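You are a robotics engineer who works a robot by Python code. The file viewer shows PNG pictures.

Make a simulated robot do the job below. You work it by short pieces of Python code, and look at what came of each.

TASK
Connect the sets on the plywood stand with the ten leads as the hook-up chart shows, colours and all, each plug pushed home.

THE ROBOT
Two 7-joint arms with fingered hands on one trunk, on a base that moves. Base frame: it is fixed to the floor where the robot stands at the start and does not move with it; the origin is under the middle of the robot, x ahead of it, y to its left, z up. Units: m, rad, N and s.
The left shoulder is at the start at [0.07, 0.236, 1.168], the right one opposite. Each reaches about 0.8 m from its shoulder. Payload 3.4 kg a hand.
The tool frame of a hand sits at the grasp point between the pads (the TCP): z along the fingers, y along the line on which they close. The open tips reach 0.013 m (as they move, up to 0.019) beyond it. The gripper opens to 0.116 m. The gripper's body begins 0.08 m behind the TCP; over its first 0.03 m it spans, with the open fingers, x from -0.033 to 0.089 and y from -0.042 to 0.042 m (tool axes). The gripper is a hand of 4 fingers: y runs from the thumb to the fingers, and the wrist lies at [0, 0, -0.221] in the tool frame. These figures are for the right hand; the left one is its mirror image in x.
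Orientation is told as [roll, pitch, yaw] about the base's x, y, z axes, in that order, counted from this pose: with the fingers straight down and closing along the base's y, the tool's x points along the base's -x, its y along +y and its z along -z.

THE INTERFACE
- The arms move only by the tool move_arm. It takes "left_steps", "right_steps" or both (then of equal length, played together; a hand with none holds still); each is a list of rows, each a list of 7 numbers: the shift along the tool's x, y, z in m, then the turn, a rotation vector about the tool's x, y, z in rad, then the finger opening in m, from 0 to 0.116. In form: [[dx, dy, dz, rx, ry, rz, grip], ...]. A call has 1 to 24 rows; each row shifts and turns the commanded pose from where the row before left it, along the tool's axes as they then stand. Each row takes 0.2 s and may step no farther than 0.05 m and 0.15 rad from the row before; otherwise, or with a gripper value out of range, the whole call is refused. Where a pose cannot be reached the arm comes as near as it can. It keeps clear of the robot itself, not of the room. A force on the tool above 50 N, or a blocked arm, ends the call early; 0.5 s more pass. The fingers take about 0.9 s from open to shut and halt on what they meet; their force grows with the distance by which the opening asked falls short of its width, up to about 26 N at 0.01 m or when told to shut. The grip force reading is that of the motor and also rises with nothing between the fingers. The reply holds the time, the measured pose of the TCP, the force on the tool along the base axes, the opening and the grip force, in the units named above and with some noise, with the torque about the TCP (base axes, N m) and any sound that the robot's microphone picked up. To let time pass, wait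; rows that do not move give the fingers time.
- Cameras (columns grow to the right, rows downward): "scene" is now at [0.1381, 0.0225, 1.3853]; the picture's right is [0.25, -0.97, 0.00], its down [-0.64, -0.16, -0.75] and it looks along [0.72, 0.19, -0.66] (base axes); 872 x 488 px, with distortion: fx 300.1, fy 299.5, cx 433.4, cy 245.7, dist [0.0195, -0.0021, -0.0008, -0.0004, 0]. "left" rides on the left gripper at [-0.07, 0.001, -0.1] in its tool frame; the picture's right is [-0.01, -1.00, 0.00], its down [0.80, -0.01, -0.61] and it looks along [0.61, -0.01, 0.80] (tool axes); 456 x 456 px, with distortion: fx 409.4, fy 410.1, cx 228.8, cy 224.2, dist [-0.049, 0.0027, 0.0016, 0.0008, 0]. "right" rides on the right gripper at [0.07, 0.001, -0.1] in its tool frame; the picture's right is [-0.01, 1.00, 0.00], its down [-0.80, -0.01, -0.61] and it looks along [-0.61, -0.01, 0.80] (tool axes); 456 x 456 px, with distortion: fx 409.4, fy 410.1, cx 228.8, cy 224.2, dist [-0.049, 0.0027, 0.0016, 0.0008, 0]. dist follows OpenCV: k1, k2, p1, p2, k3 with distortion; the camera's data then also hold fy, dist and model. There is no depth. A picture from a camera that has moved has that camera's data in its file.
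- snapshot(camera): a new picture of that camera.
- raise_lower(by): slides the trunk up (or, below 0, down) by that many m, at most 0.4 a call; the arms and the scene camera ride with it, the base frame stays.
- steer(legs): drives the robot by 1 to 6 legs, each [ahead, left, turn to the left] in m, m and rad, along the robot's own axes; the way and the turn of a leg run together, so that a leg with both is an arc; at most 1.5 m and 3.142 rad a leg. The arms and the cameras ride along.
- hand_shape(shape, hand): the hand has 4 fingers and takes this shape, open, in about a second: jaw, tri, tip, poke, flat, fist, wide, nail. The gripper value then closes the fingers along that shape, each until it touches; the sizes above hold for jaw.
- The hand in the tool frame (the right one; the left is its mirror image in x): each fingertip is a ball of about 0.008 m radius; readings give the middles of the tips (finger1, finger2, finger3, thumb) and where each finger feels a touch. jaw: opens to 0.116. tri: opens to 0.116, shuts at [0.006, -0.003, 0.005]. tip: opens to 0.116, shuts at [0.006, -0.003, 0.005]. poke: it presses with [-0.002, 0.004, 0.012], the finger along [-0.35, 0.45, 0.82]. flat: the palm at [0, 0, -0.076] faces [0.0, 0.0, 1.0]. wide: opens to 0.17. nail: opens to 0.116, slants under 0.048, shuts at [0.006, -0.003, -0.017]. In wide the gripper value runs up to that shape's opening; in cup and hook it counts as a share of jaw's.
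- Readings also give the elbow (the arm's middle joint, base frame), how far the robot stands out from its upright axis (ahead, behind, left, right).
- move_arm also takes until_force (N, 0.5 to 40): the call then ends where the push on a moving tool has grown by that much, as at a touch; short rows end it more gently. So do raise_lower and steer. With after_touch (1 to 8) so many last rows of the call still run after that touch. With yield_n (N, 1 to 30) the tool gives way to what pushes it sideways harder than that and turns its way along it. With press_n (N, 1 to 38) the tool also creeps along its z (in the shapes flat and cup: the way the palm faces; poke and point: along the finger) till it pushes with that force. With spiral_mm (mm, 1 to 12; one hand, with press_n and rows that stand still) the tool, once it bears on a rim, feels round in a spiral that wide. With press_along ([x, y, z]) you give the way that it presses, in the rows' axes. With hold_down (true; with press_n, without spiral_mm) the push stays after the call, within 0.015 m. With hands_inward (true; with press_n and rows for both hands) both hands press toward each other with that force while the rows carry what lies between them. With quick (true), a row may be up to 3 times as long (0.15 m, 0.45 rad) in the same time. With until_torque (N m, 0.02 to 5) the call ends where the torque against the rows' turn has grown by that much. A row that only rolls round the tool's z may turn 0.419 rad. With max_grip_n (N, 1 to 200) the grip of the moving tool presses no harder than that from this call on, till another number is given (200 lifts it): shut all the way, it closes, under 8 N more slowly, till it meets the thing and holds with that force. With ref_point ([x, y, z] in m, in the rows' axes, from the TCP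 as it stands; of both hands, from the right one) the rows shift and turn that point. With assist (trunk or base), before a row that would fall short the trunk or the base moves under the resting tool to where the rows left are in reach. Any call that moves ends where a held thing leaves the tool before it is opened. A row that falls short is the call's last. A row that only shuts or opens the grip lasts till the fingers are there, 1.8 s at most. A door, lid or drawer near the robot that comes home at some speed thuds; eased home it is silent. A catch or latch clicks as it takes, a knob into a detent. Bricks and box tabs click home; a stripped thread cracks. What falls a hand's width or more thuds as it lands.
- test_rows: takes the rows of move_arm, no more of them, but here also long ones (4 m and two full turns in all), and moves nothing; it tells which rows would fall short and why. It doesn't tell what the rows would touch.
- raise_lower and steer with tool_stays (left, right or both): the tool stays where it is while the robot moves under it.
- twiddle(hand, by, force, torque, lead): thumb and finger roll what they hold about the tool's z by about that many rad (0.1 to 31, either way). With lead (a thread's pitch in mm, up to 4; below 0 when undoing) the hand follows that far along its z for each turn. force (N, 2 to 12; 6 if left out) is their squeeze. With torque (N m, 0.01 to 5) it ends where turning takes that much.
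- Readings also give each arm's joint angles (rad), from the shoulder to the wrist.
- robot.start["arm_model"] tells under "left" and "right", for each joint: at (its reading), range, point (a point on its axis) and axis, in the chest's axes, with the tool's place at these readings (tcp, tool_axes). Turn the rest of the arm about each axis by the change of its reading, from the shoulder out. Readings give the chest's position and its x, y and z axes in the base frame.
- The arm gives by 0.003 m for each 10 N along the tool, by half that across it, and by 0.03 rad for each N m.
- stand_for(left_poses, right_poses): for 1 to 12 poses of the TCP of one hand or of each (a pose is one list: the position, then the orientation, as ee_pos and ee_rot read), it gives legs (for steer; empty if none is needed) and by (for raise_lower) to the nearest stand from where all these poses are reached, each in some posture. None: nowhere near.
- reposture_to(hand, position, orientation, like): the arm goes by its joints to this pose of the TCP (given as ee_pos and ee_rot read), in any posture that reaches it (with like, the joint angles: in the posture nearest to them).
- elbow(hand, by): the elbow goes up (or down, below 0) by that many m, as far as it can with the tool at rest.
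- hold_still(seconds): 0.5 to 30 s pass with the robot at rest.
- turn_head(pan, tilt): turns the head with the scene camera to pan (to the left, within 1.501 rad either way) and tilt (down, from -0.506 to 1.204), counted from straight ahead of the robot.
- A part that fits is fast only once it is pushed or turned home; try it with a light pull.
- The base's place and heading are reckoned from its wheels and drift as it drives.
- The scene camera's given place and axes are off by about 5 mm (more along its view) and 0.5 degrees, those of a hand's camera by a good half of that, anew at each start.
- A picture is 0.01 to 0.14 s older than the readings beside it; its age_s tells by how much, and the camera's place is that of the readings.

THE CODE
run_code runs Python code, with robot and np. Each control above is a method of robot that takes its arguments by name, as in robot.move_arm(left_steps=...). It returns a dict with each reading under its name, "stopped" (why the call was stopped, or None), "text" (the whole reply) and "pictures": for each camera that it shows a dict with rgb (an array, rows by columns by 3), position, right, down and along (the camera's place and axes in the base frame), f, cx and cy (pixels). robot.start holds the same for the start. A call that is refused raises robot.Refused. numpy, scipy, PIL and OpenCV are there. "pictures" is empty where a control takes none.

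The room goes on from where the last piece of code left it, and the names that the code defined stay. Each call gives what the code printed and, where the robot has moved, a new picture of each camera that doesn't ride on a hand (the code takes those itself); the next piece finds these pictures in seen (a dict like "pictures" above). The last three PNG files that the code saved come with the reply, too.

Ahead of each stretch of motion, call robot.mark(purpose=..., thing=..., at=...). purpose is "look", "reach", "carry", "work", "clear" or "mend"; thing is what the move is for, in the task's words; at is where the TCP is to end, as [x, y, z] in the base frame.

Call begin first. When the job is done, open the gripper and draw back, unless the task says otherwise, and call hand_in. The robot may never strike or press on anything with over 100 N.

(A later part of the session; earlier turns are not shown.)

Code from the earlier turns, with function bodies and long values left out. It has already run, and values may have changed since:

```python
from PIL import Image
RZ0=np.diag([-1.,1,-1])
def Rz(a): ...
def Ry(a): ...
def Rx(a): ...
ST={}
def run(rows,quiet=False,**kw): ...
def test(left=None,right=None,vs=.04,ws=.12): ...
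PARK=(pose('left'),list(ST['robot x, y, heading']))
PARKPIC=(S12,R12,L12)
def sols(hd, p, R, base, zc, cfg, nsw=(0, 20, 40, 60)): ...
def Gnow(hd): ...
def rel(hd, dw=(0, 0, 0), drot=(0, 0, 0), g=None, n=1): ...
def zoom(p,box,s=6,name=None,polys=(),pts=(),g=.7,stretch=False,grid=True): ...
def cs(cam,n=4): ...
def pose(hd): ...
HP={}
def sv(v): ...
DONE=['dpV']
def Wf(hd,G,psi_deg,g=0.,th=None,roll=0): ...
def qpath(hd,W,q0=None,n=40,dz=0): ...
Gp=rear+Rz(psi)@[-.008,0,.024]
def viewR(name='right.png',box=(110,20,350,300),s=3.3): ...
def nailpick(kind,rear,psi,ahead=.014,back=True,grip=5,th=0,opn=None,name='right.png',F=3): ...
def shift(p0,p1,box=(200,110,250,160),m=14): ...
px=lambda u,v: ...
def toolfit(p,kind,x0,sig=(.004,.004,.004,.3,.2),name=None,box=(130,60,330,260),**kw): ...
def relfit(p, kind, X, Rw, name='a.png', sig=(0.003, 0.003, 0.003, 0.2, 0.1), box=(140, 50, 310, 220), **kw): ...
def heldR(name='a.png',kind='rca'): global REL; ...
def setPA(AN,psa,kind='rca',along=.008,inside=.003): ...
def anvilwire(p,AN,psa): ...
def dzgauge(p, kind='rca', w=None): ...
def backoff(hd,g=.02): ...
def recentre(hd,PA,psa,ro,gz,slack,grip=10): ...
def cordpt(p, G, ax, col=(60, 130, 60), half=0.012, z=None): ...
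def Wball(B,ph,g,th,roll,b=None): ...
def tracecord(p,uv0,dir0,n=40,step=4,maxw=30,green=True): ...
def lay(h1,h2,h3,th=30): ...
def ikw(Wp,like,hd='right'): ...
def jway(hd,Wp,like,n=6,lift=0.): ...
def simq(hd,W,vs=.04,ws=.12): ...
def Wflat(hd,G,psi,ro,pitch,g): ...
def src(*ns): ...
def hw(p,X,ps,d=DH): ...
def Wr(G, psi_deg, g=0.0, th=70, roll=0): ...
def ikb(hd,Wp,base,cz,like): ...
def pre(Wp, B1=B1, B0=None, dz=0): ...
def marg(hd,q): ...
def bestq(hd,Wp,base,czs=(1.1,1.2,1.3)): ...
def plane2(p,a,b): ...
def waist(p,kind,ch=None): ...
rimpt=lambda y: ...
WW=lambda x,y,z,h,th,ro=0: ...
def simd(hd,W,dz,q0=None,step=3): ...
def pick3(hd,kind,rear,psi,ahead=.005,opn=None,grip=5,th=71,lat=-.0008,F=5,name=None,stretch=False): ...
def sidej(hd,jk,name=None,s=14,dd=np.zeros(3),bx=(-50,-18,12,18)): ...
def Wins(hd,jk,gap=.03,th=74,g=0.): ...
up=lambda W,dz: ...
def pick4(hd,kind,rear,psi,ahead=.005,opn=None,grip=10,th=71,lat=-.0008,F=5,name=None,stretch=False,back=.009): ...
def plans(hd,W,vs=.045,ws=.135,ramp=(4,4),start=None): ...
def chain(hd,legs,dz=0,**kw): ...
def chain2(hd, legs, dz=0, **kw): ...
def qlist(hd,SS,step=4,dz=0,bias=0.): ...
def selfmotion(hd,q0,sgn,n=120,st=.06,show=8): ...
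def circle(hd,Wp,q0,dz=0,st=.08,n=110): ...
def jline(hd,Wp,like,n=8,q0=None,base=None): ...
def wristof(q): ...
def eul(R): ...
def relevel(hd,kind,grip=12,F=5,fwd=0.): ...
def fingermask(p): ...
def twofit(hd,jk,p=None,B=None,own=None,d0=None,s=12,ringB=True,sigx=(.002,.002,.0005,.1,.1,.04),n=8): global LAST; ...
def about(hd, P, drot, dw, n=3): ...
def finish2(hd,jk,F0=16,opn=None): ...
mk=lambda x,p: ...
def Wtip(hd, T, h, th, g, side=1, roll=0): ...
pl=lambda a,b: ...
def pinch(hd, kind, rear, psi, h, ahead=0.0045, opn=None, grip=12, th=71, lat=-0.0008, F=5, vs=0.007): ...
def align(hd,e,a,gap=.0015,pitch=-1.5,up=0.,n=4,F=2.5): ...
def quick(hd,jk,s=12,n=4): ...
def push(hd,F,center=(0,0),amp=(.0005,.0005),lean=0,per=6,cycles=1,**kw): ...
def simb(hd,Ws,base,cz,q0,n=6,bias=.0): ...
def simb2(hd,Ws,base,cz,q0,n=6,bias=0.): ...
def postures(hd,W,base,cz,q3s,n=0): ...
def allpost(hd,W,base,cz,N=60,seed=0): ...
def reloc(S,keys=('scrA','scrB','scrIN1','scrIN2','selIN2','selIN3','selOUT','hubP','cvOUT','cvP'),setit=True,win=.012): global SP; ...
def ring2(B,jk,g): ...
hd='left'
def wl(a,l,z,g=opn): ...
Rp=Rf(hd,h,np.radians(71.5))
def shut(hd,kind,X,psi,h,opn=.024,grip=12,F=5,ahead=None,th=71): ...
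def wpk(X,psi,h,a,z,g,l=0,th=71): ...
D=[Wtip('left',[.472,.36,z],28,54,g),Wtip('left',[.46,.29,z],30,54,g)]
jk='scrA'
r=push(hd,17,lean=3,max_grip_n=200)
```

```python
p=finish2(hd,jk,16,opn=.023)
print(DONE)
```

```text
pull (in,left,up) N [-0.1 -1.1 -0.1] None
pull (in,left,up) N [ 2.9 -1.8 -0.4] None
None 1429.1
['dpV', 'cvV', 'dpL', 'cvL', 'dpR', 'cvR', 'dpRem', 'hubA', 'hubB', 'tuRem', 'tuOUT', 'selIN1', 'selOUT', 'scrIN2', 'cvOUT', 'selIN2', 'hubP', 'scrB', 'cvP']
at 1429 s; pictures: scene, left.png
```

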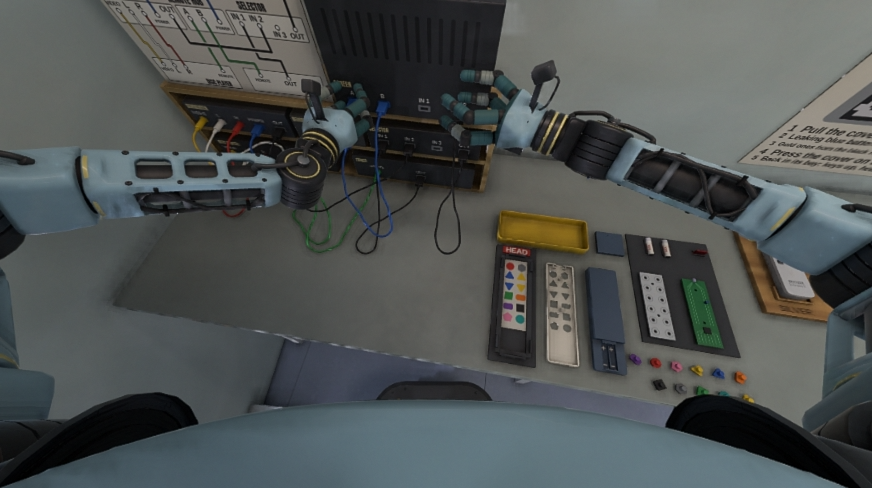

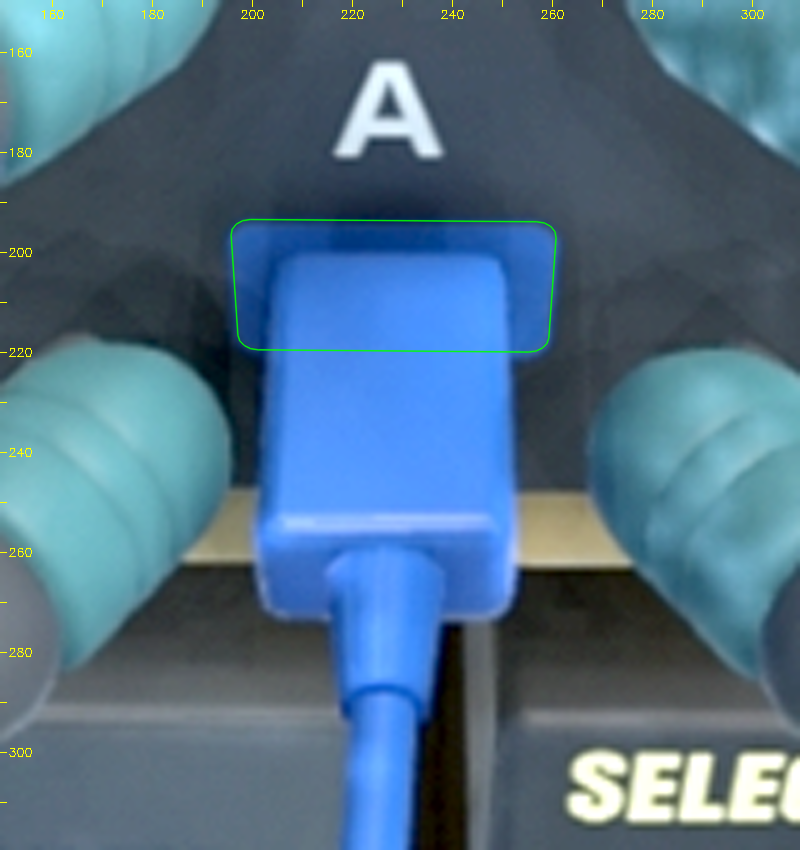

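```python
DONE.append(jk);HP.pop(hd)
import linecache
ks=[k for k in linecache.cache if 'code' in k]
print(ks[:5],len(ks))
import re
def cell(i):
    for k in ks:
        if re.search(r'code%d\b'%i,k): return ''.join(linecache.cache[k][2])
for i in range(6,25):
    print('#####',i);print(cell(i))
```

```text
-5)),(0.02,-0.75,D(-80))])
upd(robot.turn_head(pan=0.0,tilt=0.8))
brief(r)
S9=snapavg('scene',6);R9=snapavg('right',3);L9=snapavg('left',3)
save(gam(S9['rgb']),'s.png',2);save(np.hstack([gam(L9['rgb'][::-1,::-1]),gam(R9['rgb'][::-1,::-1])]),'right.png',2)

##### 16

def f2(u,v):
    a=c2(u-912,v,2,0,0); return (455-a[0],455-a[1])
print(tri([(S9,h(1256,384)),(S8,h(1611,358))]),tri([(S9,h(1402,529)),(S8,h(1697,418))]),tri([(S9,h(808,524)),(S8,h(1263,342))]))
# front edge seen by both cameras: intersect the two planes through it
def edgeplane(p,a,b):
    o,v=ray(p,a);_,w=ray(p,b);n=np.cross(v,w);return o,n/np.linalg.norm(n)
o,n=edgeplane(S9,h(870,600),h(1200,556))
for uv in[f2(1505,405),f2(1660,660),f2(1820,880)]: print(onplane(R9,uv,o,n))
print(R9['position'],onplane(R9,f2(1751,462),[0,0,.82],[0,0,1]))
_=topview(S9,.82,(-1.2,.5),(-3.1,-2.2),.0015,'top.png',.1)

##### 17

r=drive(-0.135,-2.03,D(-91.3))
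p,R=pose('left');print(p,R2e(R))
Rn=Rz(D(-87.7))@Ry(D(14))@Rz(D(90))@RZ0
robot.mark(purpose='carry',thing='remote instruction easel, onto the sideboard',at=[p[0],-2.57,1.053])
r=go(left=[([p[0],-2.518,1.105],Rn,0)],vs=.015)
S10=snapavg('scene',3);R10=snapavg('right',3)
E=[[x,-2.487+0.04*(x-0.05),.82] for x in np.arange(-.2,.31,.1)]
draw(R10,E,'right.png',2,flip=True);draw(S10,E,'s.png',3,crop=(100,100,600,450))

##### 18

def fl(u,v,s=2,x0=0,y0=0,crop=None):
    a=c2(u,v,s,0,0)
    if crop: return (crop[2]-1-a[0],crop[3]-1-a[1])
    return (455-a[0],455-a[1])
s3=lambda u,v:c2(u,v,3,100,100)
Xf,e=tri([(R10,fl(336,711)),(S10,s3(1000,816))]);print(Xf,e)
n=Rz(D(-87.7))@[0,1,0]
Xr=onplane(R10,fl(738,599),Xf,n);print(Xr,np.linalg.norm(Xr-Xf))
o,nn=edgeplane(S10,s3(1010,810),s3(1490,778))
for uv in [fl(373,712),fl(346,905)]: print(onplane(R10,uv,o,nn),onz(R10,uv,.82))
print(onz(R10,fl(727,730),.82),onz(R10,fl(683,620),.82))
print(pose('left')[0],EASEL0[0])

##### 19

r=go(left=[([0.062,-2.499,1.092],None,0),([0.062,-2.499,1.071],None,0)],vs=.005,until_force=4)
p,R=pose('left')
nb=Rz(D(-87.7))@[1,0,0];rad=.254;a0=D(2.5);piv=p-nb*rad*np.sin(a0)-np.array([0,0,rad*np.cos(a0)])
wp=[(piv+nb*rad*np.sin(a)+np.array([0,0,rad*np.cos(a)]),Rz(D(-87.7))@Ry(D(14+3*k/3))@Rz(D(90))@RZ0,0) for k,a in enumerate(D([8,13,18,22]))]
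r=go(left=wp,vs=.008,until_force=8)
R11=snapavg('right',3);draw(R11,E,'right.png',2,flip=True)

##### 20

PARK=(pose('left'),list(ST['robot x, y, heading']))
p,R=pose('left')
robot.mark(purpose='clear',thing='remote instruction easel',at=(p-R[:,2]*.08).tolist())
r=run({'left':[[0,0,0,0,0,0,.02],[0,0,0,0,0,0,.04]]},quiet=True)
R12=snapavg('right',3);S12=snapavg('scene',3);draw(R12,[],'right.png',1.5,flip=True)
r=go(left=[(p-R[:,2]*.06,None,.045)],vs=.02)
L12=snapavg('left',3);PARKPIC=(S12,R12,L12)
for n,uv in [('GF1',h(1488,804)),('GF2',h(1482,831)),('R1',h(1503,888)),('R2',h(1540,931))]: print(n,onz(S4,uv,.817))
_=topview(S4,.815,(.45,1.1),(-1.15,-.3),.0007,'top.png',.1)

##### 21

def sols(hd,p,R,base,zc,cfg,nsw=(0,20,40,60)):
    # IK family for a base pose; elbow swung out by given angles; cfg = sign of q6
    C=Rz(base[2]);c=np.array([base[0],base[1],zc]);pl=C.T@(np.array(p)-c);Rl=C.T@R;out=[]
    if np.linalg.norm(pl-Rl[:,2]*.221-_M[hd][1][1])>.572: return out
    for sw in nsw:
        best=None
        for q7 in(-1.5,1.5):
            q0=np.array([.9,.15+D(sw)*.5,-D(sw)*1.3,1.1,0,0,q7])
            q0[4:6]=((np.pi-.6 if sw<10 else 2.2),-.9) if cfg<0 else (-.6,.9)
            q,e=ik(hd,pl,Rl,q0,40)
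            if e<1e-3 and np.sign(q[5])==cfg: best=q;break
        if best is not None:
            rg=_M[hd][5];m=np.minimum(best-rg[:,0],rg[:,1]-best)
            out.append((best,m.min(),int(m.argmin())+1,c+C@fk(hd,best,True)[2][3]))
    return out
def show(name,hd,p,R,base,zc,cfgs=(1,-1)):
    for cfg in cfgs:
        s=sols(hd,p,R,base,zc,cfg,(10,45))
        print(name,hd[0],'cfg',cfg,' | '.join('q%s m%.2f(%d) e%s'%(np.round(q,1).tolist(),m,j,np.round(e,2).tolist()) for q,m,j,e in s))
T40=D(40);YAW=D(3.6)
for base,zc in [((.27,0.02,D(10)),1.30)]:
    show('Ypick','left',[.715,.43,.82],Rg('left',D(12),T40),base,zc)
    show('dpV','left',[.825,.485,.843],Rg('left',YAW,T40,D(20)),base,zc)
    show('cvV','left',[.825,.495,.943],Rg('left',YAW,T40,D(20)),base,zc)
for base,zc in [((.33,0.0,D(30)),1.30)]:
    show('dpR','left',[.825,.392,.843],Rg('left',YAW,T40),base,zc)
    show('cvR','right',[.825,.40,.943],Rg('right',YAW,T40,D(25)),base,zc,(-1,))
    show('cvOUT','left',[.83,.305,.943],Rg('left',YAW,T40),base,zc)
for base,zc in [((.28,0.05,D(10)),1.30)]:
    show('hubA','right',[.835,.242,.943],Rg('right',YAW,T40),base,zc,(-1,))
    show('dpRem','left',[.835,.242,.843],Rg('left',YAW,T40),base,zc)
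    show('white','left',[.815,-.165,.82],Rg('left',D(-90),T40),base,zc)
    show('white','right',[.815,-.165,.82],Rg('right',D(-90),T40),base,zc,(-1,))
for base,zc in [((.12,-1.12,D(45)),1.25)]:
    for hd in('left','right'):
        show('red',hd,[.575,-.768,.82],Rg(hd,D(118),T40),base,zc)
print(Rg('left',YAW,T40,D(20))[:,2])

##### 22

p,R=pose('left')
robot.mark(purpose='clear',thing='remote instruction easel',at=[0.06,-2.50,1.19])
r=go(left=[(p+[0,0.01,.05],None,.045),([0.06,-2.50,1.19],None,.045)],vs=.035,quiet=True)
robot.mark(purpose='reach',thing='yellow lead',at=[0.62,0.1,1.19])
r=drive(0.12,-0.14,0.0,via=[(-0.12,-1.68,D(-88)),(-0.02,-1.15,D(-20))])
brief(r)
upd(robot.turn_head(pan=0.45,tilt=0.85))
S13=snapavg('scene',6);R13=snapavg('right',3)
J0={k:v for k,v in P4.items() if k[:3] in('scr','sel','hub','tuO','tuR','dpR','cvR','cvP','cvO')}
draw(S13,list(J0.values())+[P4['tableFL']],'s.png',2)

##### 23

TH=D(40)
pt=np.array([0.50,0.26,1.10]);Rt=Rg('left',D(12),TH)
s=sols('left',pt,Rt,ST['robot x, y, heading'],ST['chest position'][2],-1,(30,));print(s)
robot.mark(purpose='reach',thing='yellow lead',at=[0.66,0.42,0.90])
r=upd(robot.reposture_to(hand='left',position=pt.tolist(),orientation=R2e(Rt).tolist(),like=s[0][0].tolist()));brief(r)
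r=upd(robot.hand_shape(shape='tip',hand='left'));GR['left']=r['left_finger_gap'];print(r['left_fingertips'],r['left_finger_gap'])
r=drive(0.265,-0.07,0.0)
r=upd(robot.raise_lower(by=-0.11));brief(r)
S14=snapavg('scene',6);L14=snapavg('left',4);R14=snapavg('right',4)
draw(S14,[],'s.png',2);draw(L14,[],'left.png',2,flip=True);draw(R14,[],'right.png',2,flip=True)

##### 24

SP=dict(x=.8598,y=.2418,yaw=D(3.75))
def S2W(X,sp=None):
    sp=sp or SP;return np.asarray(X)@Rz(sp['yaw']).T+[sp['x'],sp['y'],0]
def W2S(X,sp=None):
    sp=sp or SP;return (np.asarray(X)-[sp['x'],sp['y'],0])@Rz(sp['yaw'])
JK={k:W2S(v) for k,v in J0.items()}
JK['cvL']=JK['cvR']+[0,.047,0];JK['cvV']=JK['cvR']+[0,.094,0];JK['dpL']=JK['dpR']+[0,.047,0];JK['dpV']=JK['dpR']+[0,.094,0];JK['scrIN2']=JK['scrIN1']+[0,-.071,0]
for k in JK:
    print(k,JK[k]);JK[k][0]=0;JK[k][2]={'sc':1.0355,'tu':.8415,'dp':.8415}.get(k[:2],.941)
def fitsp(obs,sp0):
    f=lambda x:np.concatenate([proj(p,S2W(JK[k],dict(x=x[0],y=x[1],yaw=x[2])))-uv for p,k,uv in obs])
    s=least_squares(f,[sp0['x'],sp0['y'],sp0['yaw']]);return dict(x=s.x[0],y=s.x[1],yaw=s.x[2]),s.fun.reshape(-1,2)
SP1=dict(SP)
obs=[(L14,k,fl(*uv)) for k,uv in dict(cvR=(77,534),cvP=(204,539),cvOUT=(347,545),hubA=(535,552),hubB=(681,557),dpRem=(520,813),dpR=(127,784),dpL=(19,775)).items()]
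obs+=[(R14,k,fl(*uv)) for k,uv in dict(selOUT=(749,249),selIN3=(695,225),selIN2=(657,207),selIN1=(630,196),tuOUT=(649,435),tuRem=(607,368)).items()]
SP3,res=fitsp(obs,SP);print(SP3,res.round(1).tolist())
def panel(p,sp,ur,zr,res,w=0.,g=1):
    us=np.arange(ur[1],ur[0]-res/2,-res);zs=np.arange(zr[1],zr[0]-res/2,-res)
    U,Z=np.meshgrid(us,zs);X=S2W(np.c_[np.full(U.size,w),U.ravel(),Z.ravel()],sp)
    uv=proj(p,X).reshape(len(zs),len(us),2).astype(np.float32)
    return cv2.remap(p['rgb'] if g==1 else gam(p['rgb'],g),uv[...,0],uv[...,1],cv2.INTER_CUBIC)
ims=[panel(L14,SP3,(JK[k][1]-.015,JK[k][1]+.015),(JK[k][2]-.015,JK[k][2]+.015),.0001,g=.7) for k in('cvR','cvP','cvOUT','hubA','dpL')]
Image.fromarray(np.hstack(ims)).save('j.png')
at 1429 s; pictures: none, as the robot has not moved
```

```python
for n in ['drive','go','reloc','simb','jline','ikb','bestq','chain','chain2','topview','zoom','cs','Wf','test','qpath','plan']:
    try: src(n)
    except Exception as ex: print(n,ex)
Image.fromarray(PARKPIC[0]['rgb']).resize((1744,976),Image.LANCZOS).save('a.png')
Image.fromarray(robot.start['pictures']['scene']['rgb']).resize((1744,976),Image.LANCZOS).save('b.png')
Image.fromarray(np.hstack([PARKPIC[1]['rgb'][::-1,::-1],PARKPIC[2]['rgb'][::-1,::-1]])).resize((1824,912),Image.LANCZOS).save('c.png')
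```

```text
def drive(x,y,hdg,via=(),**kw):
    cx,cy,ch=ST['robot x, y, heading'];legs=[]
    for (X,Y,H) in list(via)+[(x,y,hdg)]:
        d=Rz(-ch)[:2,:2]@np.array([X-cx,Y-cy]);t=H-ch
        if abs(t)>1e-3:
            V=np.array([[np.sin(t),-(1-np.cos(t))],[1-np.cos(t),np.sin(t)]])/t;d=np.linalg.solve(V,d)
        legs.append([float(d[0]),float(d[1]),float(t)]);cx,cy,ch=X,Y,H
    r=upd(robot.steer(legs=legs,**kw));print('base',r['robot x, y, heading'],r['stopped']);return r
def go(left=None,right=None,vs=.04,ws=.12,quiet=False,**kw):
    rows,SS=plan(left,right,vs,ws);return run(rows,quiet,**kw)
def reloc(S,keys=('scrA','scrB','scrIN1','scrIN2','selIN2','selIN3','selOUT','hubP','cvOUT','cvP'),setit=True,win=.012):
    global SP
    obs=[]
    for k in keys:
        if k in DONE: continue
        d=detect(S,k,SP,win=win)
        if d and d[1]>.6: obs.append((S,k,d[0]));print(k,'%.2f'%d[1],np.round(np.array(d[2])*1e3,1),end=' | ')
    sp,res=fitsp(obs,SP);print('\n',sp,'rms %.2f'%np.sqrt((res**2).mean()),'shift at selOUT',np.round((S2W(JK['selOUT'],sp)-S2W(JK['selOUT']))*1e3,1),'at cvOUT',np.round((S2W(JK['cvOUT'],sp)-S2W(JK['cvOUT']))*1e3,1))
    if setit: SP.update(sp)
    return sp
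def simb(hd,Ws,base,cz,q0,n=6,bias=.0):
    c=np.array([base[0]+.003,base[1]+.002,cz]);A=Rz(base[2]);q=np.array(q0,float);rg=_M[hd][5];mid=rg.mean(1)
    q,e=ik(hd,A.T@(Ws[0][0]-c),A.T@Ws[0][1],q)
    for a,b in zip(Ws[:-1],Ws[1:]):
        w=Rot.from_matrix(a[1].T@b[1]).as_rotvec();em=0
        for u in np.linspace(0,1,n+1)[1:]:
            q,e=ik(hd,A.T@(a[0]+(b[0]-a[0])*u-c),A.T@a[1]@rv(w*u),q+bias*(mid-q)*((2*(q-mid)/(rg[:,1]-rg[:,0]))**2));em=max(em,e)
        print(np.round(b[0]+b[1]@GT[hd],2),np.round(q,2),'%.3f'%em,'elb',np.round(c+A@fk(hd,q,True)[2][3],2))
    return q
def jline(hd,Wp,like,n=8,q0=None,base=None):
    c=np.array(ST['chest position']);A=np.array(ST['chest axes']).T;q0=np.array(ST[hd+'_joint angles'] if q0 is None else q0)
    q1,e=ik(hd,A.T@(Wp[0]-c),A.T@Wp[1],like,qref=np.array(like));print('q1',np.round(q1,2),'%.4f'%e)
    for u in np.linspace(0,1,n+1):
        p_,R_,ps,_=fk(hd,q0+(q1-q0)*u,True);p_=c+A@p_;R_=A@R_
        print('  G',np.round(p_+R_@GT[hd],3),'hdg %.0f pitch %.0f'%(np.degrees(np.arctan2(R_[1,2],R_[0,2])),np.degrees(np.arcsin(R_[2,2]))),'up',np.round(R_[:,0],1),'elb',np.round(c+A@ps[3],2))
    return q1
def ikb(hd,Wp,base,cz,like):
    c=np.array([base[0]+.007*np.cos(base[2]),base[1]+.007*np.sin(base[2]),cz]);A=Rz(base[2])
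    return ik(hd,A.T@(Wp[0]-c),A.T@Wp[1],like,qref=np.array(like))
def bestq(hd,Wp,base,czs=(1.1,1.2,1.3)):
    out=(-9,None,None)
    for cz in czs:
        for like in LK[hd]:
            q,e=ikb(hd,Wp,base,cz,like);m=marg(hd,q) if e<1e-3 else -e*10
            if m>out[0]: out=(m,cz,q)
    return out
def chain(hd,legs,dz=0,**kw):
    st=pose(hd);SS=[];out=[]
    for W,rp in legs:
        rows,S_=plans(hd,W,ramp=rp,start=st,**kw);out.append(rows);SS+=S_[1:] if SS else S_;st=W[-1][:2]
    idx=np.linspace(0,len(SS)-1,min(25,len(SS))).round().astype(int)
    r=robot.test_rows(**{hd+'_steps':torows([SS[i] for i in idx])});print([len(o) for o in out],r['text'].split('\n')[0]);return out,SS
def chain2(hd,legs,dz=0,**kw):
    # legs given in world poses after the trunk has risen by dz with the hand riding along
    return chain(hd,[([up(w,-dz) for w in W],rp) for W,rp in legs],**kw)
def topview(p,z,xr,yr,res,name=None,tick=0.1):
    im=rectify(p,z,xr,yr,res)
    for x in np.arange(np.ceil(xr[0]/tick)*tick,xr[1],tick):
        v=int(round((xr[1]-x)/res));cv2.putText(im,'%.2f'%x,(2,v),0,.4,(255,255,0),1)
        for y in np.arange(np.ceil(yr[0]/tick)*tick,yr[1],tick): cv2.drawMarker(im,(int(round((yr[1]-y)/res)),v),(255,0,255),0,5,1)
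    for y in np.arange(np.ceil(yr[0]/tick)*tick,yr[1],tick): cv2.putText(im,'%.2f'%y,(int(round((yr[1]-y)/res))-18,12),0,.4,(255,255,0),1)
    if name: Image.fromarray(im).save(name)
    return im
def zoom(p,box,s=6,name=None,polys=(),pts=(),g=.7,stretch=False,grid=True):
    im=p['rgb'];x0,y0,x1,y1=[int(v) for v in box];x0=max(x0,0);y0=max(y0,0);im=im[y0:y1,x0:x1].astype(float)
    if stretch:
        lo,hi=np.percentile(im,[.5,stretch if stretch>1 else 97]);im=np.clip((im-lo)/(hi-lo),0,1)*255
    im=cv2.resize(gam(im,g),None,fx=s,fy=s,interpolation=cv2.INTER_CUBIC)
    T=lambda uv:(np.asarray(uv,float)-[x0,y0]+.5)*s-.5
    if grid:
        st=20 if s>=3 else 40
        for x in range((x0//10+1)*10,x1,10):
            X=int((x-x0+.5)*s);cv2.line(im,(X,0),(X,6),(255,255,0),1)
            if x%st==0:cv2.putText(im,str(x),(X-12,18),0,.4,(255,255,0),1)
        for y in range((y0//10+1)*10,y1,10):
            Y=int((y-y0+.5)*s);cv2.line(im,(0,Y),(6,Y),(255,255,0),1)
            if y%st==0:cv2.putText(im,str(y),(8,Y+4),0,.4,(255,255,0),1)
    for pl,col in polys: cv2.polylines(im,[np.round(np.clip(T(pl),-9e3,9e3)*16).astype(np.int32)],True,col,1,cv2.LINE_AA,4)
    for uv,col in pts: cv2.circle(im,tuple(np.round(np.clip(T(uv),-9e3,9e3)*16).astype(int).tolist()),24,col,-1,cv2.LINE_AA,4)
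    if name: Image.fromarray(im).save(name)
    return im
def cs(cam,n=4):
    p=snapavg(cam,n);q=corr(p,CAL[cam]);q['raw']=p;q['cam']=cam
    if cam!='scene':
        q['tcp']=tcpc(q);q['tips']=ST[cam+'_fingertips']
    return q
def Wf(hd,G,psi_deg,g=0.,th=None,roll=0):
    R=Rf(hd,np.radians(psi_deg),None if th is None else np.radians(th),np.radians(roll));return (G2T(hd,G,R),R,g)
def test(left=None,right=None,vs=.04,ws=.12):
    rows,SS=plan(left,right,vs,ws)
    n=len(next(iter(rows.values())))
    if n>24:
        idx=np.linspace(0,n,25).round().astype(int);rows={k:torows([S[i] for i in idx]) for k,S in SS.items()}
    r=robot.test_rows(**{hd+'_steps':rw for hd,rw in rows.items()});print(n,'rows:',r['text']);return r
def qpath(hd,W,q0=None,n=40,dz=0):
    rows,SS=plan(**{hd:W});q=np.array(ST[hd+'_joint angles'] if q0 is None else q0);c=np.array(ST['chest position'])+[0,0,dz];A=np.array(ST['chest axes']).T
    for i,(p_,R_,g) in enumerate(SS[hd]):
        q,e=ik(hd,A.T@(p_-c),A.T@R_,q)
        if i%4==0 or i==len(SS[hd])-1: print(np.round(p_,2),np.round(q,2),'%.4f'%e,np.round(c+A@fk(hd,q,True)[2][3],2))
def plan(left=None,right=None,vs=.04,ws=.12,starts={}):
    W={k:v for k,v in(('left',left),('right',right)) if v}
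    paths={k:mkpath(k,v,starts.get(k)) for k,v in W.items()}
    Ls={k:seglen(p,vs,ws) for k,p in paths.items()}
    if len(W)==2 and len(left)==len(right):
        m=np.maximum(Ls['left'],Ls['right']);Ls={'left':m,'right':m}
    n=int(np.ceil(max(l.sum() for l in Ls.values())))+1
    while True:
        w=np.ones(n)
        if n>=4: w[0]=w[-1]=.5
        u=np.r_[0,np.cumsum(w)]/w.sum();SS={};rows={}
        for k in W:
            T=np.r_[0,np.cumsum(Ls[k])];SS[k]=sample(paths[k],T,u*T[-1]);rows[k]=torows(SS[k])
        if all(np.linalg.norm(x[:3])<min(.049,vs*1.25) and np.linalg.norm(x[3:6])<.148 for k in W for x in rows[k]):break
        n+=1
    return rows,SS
at 1429 s; pictures: a.png, b.png, c.png
```

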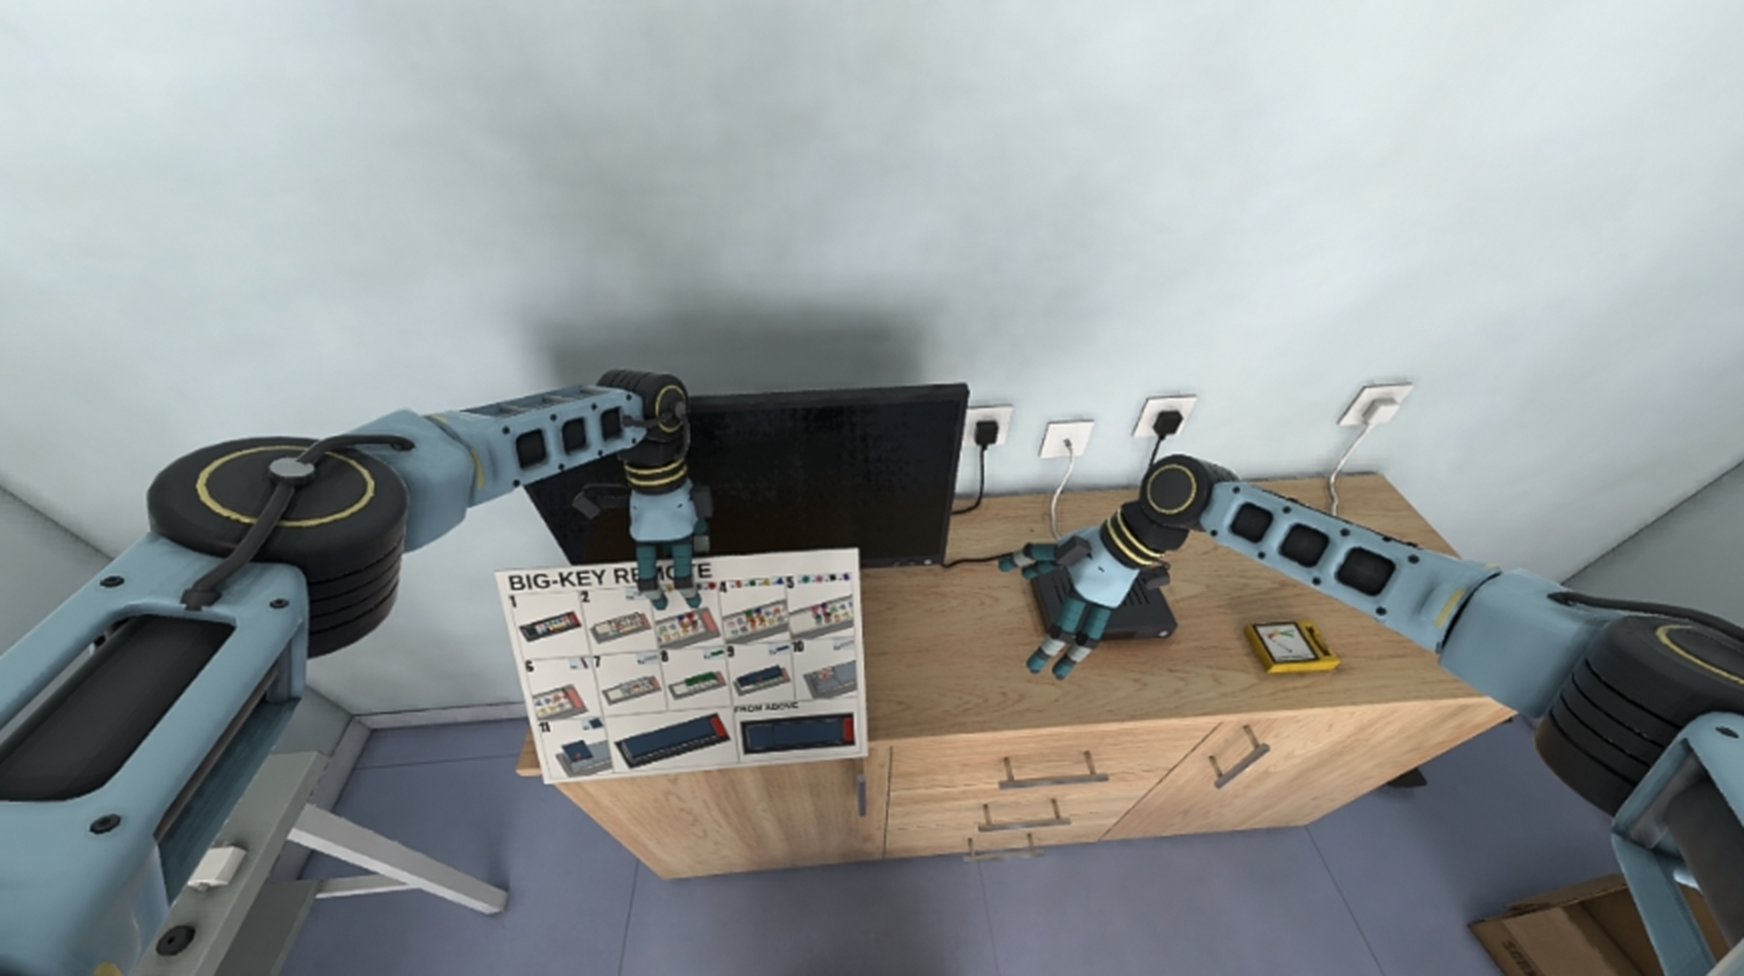

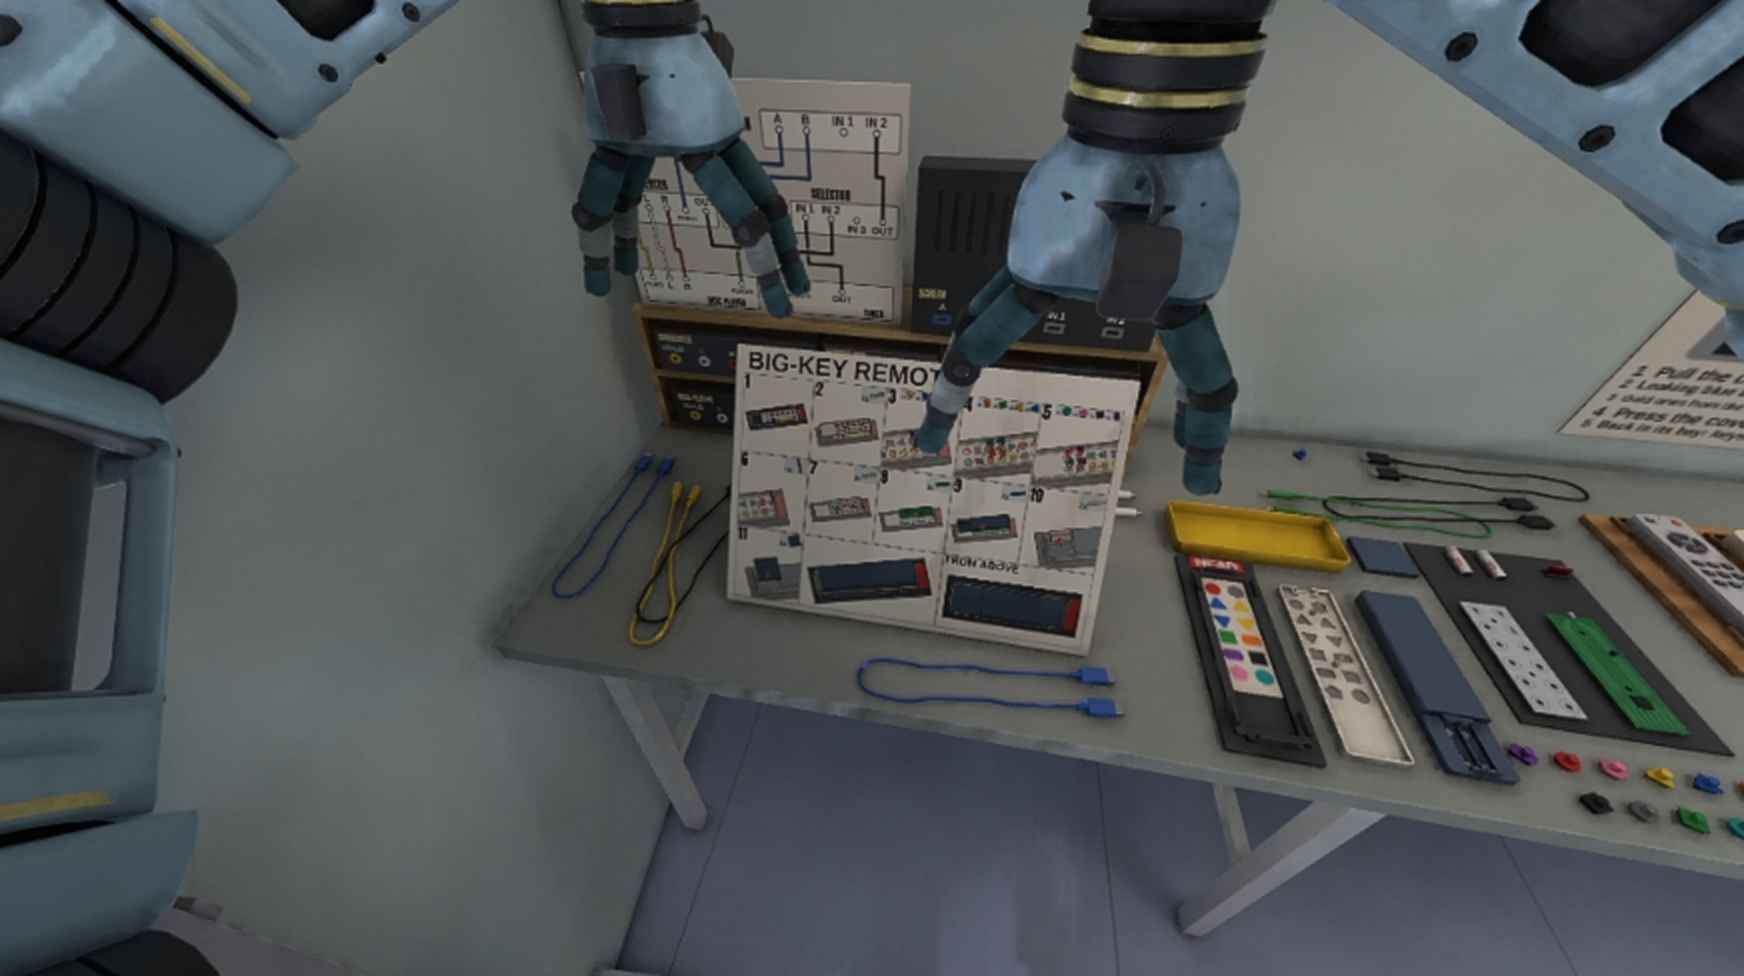

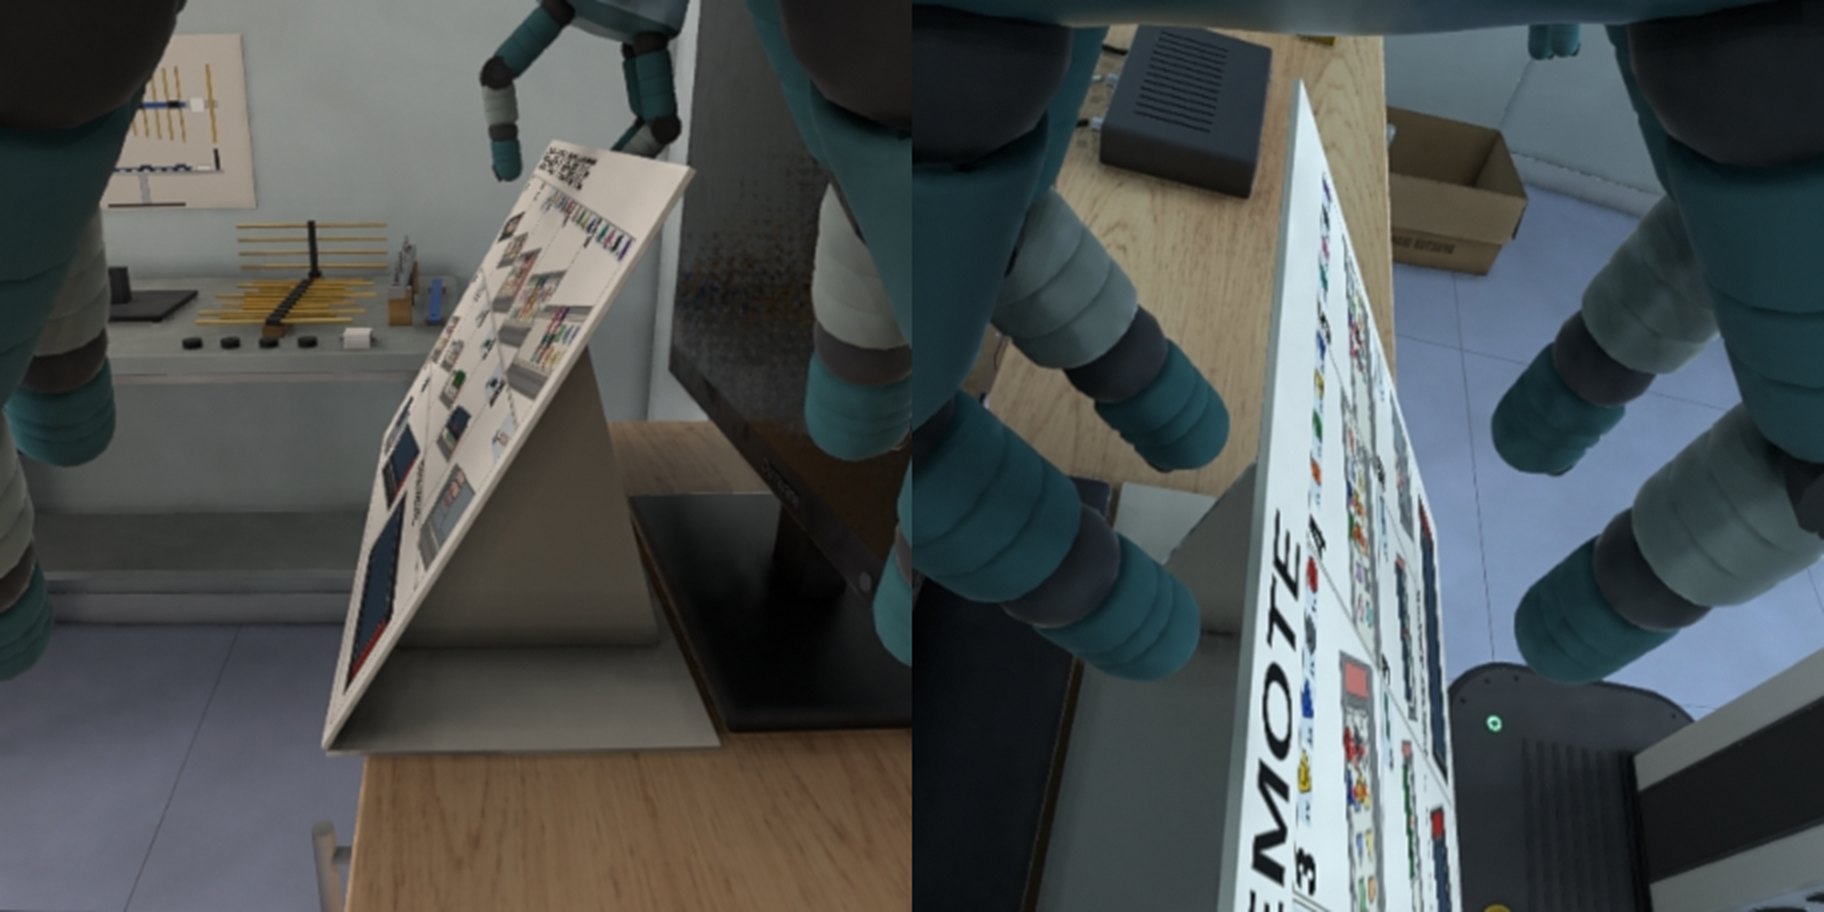

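```python
hd='left'
o,R=pose('left');print(o,Gnow('left'),ST['left_joint angles'],ST['chest position'],ST['trunk travel'] if 'trunk travel' in ST else [k for k in ST])
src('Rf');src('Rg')
W=[(o+sv([-.03,0,.008]),R,.025),Wf('left',[.72,.13,1.09],15,.04,75),Wf('left',[.62,.17,1.09],22,.06,75)]
qpath('left',W)
test(left=W)
R_=cs('right',8);zoom(R_,(0,0,456,456),3,'a.png',grid=False,stretch=99.5);
```

```text
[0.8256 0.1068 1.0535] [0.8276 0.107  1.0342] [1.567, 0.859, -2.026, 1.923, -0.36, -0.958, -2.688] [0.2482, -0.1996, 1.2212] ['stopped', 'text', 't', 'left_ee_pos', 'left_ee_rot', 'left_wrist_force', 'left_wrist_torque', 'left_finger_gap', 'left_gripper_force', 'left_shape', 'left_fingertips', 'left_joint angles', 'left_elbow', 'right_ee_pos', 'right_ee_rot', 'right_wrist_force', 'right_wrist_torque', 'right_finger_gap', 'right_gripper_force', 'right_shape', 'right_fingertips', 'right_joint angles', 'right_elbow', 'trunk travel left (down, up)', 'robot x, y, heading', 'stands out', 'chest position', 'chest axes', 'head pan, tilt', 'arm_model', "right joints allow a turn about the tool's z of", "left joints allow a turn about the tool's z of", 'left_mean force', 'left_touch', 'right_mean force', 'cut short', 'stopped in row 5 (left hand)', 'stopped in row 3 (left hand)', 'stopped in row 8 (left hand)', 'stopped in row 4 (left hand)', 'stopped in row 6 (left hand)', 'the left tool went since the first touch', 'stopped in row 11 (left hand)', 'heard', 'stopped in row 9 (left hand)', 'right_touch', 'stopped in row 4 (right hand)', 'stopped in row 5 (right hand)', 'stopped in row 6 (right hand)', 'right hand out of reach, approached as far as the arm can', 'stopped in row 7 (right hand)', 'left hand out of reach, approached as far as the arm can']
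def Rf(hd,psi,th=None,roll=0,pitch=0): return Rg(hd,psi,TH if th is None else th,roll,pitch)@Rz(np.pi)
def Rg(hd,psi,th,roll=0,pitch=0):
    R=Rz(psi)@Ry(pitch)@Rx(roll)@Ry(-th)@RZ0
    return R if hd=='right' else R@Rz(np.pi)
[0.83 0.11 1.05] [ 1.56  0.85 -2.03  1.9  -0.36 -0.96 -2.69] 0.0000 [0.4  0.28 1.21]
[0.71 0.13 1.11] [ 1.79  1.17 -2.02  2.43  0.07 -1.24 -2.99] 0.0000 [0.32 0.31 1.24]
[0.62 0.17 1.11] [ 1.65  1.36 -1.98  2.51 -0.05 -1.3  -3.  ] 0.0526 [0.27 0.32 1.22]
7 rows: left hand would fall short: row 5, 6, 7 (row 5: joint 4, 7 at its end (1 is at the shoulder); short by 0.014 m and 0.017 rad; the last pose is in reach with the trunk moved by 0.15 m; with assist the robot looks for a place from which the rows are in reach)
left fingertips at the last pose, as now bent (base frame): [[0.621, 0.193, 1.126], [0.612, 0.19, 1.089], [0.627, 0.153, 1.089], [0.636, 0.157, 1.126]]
at 1429 s; pictures: scene, a.png
```

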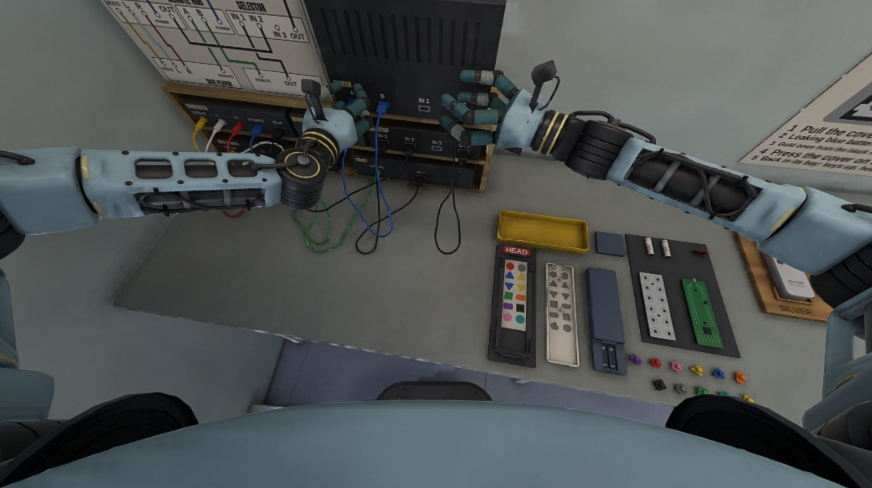

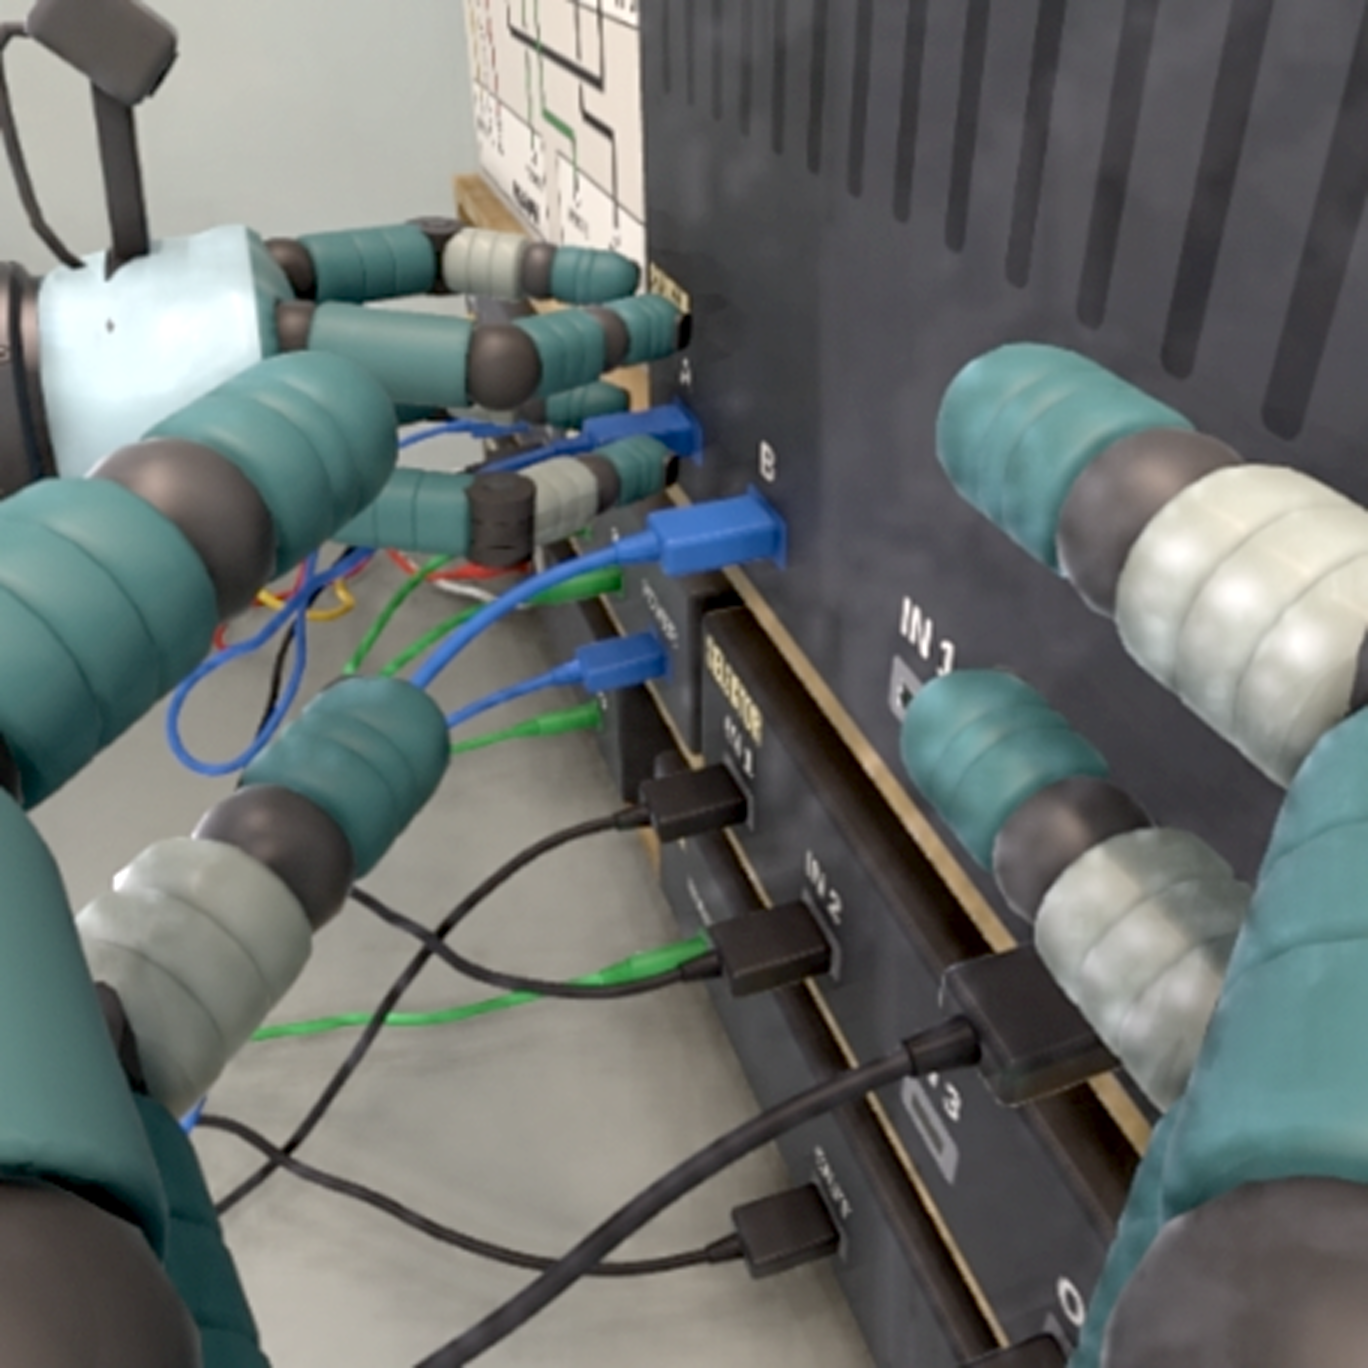

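```python
b0=ST['robot x, y, heading'];q0=ST['left_joint angles']
W=[(o,R),(o+sv([-.03,0,.008]),R,.025),Wf('left',[.74,.13,1.085],15,.04,70,-10),Wf('left',[.69,.16,1.08],20,.06,60,-25)]
q1=simb('left',W,b0,1.221,q0)
pb=PARK[1];print(PARK)
def ride(Wp,b0,b1,dz):
    A=Rz(b1[2]-b0[2]);return (A@(Wp[0]-[b0[0],b0[1],0])+[b1[0],b1[1],dz],A@Wp[1])+tuple(Wp[2:])
Wr=ride(W[-1],b0,pb,.2);print(Wr[0])
Rp=Rz(D(-87.7))@Ry(D(22))@Rz(D(90))@RZ0;Gp=PARK[0][0]
q2=simb('left',[Wr,(Gp-Rp[:,2]*.07,Rp),(Gp,Rp),(Gp+[0,.07,.12],Rp)],pb,1.42,q1,n=12)
for s in sols('left',Gp,Rp,pb,1.42,1)+sols('left',Gp,Rp,pb,1.42,-1): print(np.round(s[0],2),s[1:3],np.round(s[3],2))
```

```text
[0.8  0.1  1.04] [ 1.58  0.92 -2.04  2.03 -0.36 -1.01 -2.72] 0.000 elb [0.39 0.29 1.21]
[0.74 0.13 1.08] [ 1.8   1.13 -1.97  2.29  0.23 -1.07 -2.9 ] 0.000 elb [0.33 0.31 1.24]
[0.69 0.16 1.08] [ 1.85  1.45 -1.96  2.4   0.49 -0.86 -2.95] 0.000 elb [0.25 0.32 1.23]
((array([ 0.0662, -2.584 ,  1.0535]), array([[-0.9991, -0.0408, -0.0136],
       [-0.043 ,  0.9548,  0.2943],
       [ 0.001 ,  0.2946, -0.9556]])), [-0.1381, -2.0352, -1.591])
[ 0.1024 -2.5663  1.2967]
Traceback (most recent call last):
  File "code567", line 8, in <module>
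    Rp=Rz(D(-87.7))@Ry(D(22))@Rz(D(90))@RZ0;Gp=PARK[0][0]
          ~^^^^^^^
TypeError: 'list' object is not callable
at 1429 s; pictures: none, as the robot has not moved
```

```python
D=np.radians
Rp=Rz(D(-87.7))@Ry(D(22))@Rz(D(90))@RZ0;Gp=PARK[0][0]
q2=simb('left',[Wr,(Gp-Rp[:,2]*.07,Rp),(Gp,Rp),(Gp+[0,.07,.12],Rp)],pb,1.42,q1,n=12)
try:
    for s in sols('left',Gp,Rp,pb,1.42,1)+sols('left',Gp,Rp,pb,1.42,-1): print(np.round(s[0],2),s[1:3],np.round(s[3],2))
except Exception as ex: print(ex)
print(robot.start['left_joint angles'],robot.start['chest position'],ST['trunk travel left (down, up)'],ST['stands out'])
```

```text
[ 0.05 -2.61  1.11] [ 1.41 -0.01 -1.76  0.03  1.81 -1.78 -3.  ] 0.020 elb [ 0.06 -2.37  1.37]
[ 0.05 -2.58  1.05] [ 1.29  0.01 -1.68  0.08  1.72 -1.66 -3.  ] 0.019 elb [ 0.07 -2.37  1.34]
[ 0.05 -2.51  1.17] [ 1.46 -0.03 -1.53  0.03  1.57 -1.98 -3.  ] 0.068 elb [ 0.06 -2.37  1.39]
[2.173, 0.628, -1.637, 1.192, -1.206, 2.011, -0.939] [0.0042, 0.001, 1.1679] [-0.727, 0.213] [0.659, 0.263, 0.499, 0.513]
at 1429 s; pictures: none, as the robot has not moved
```

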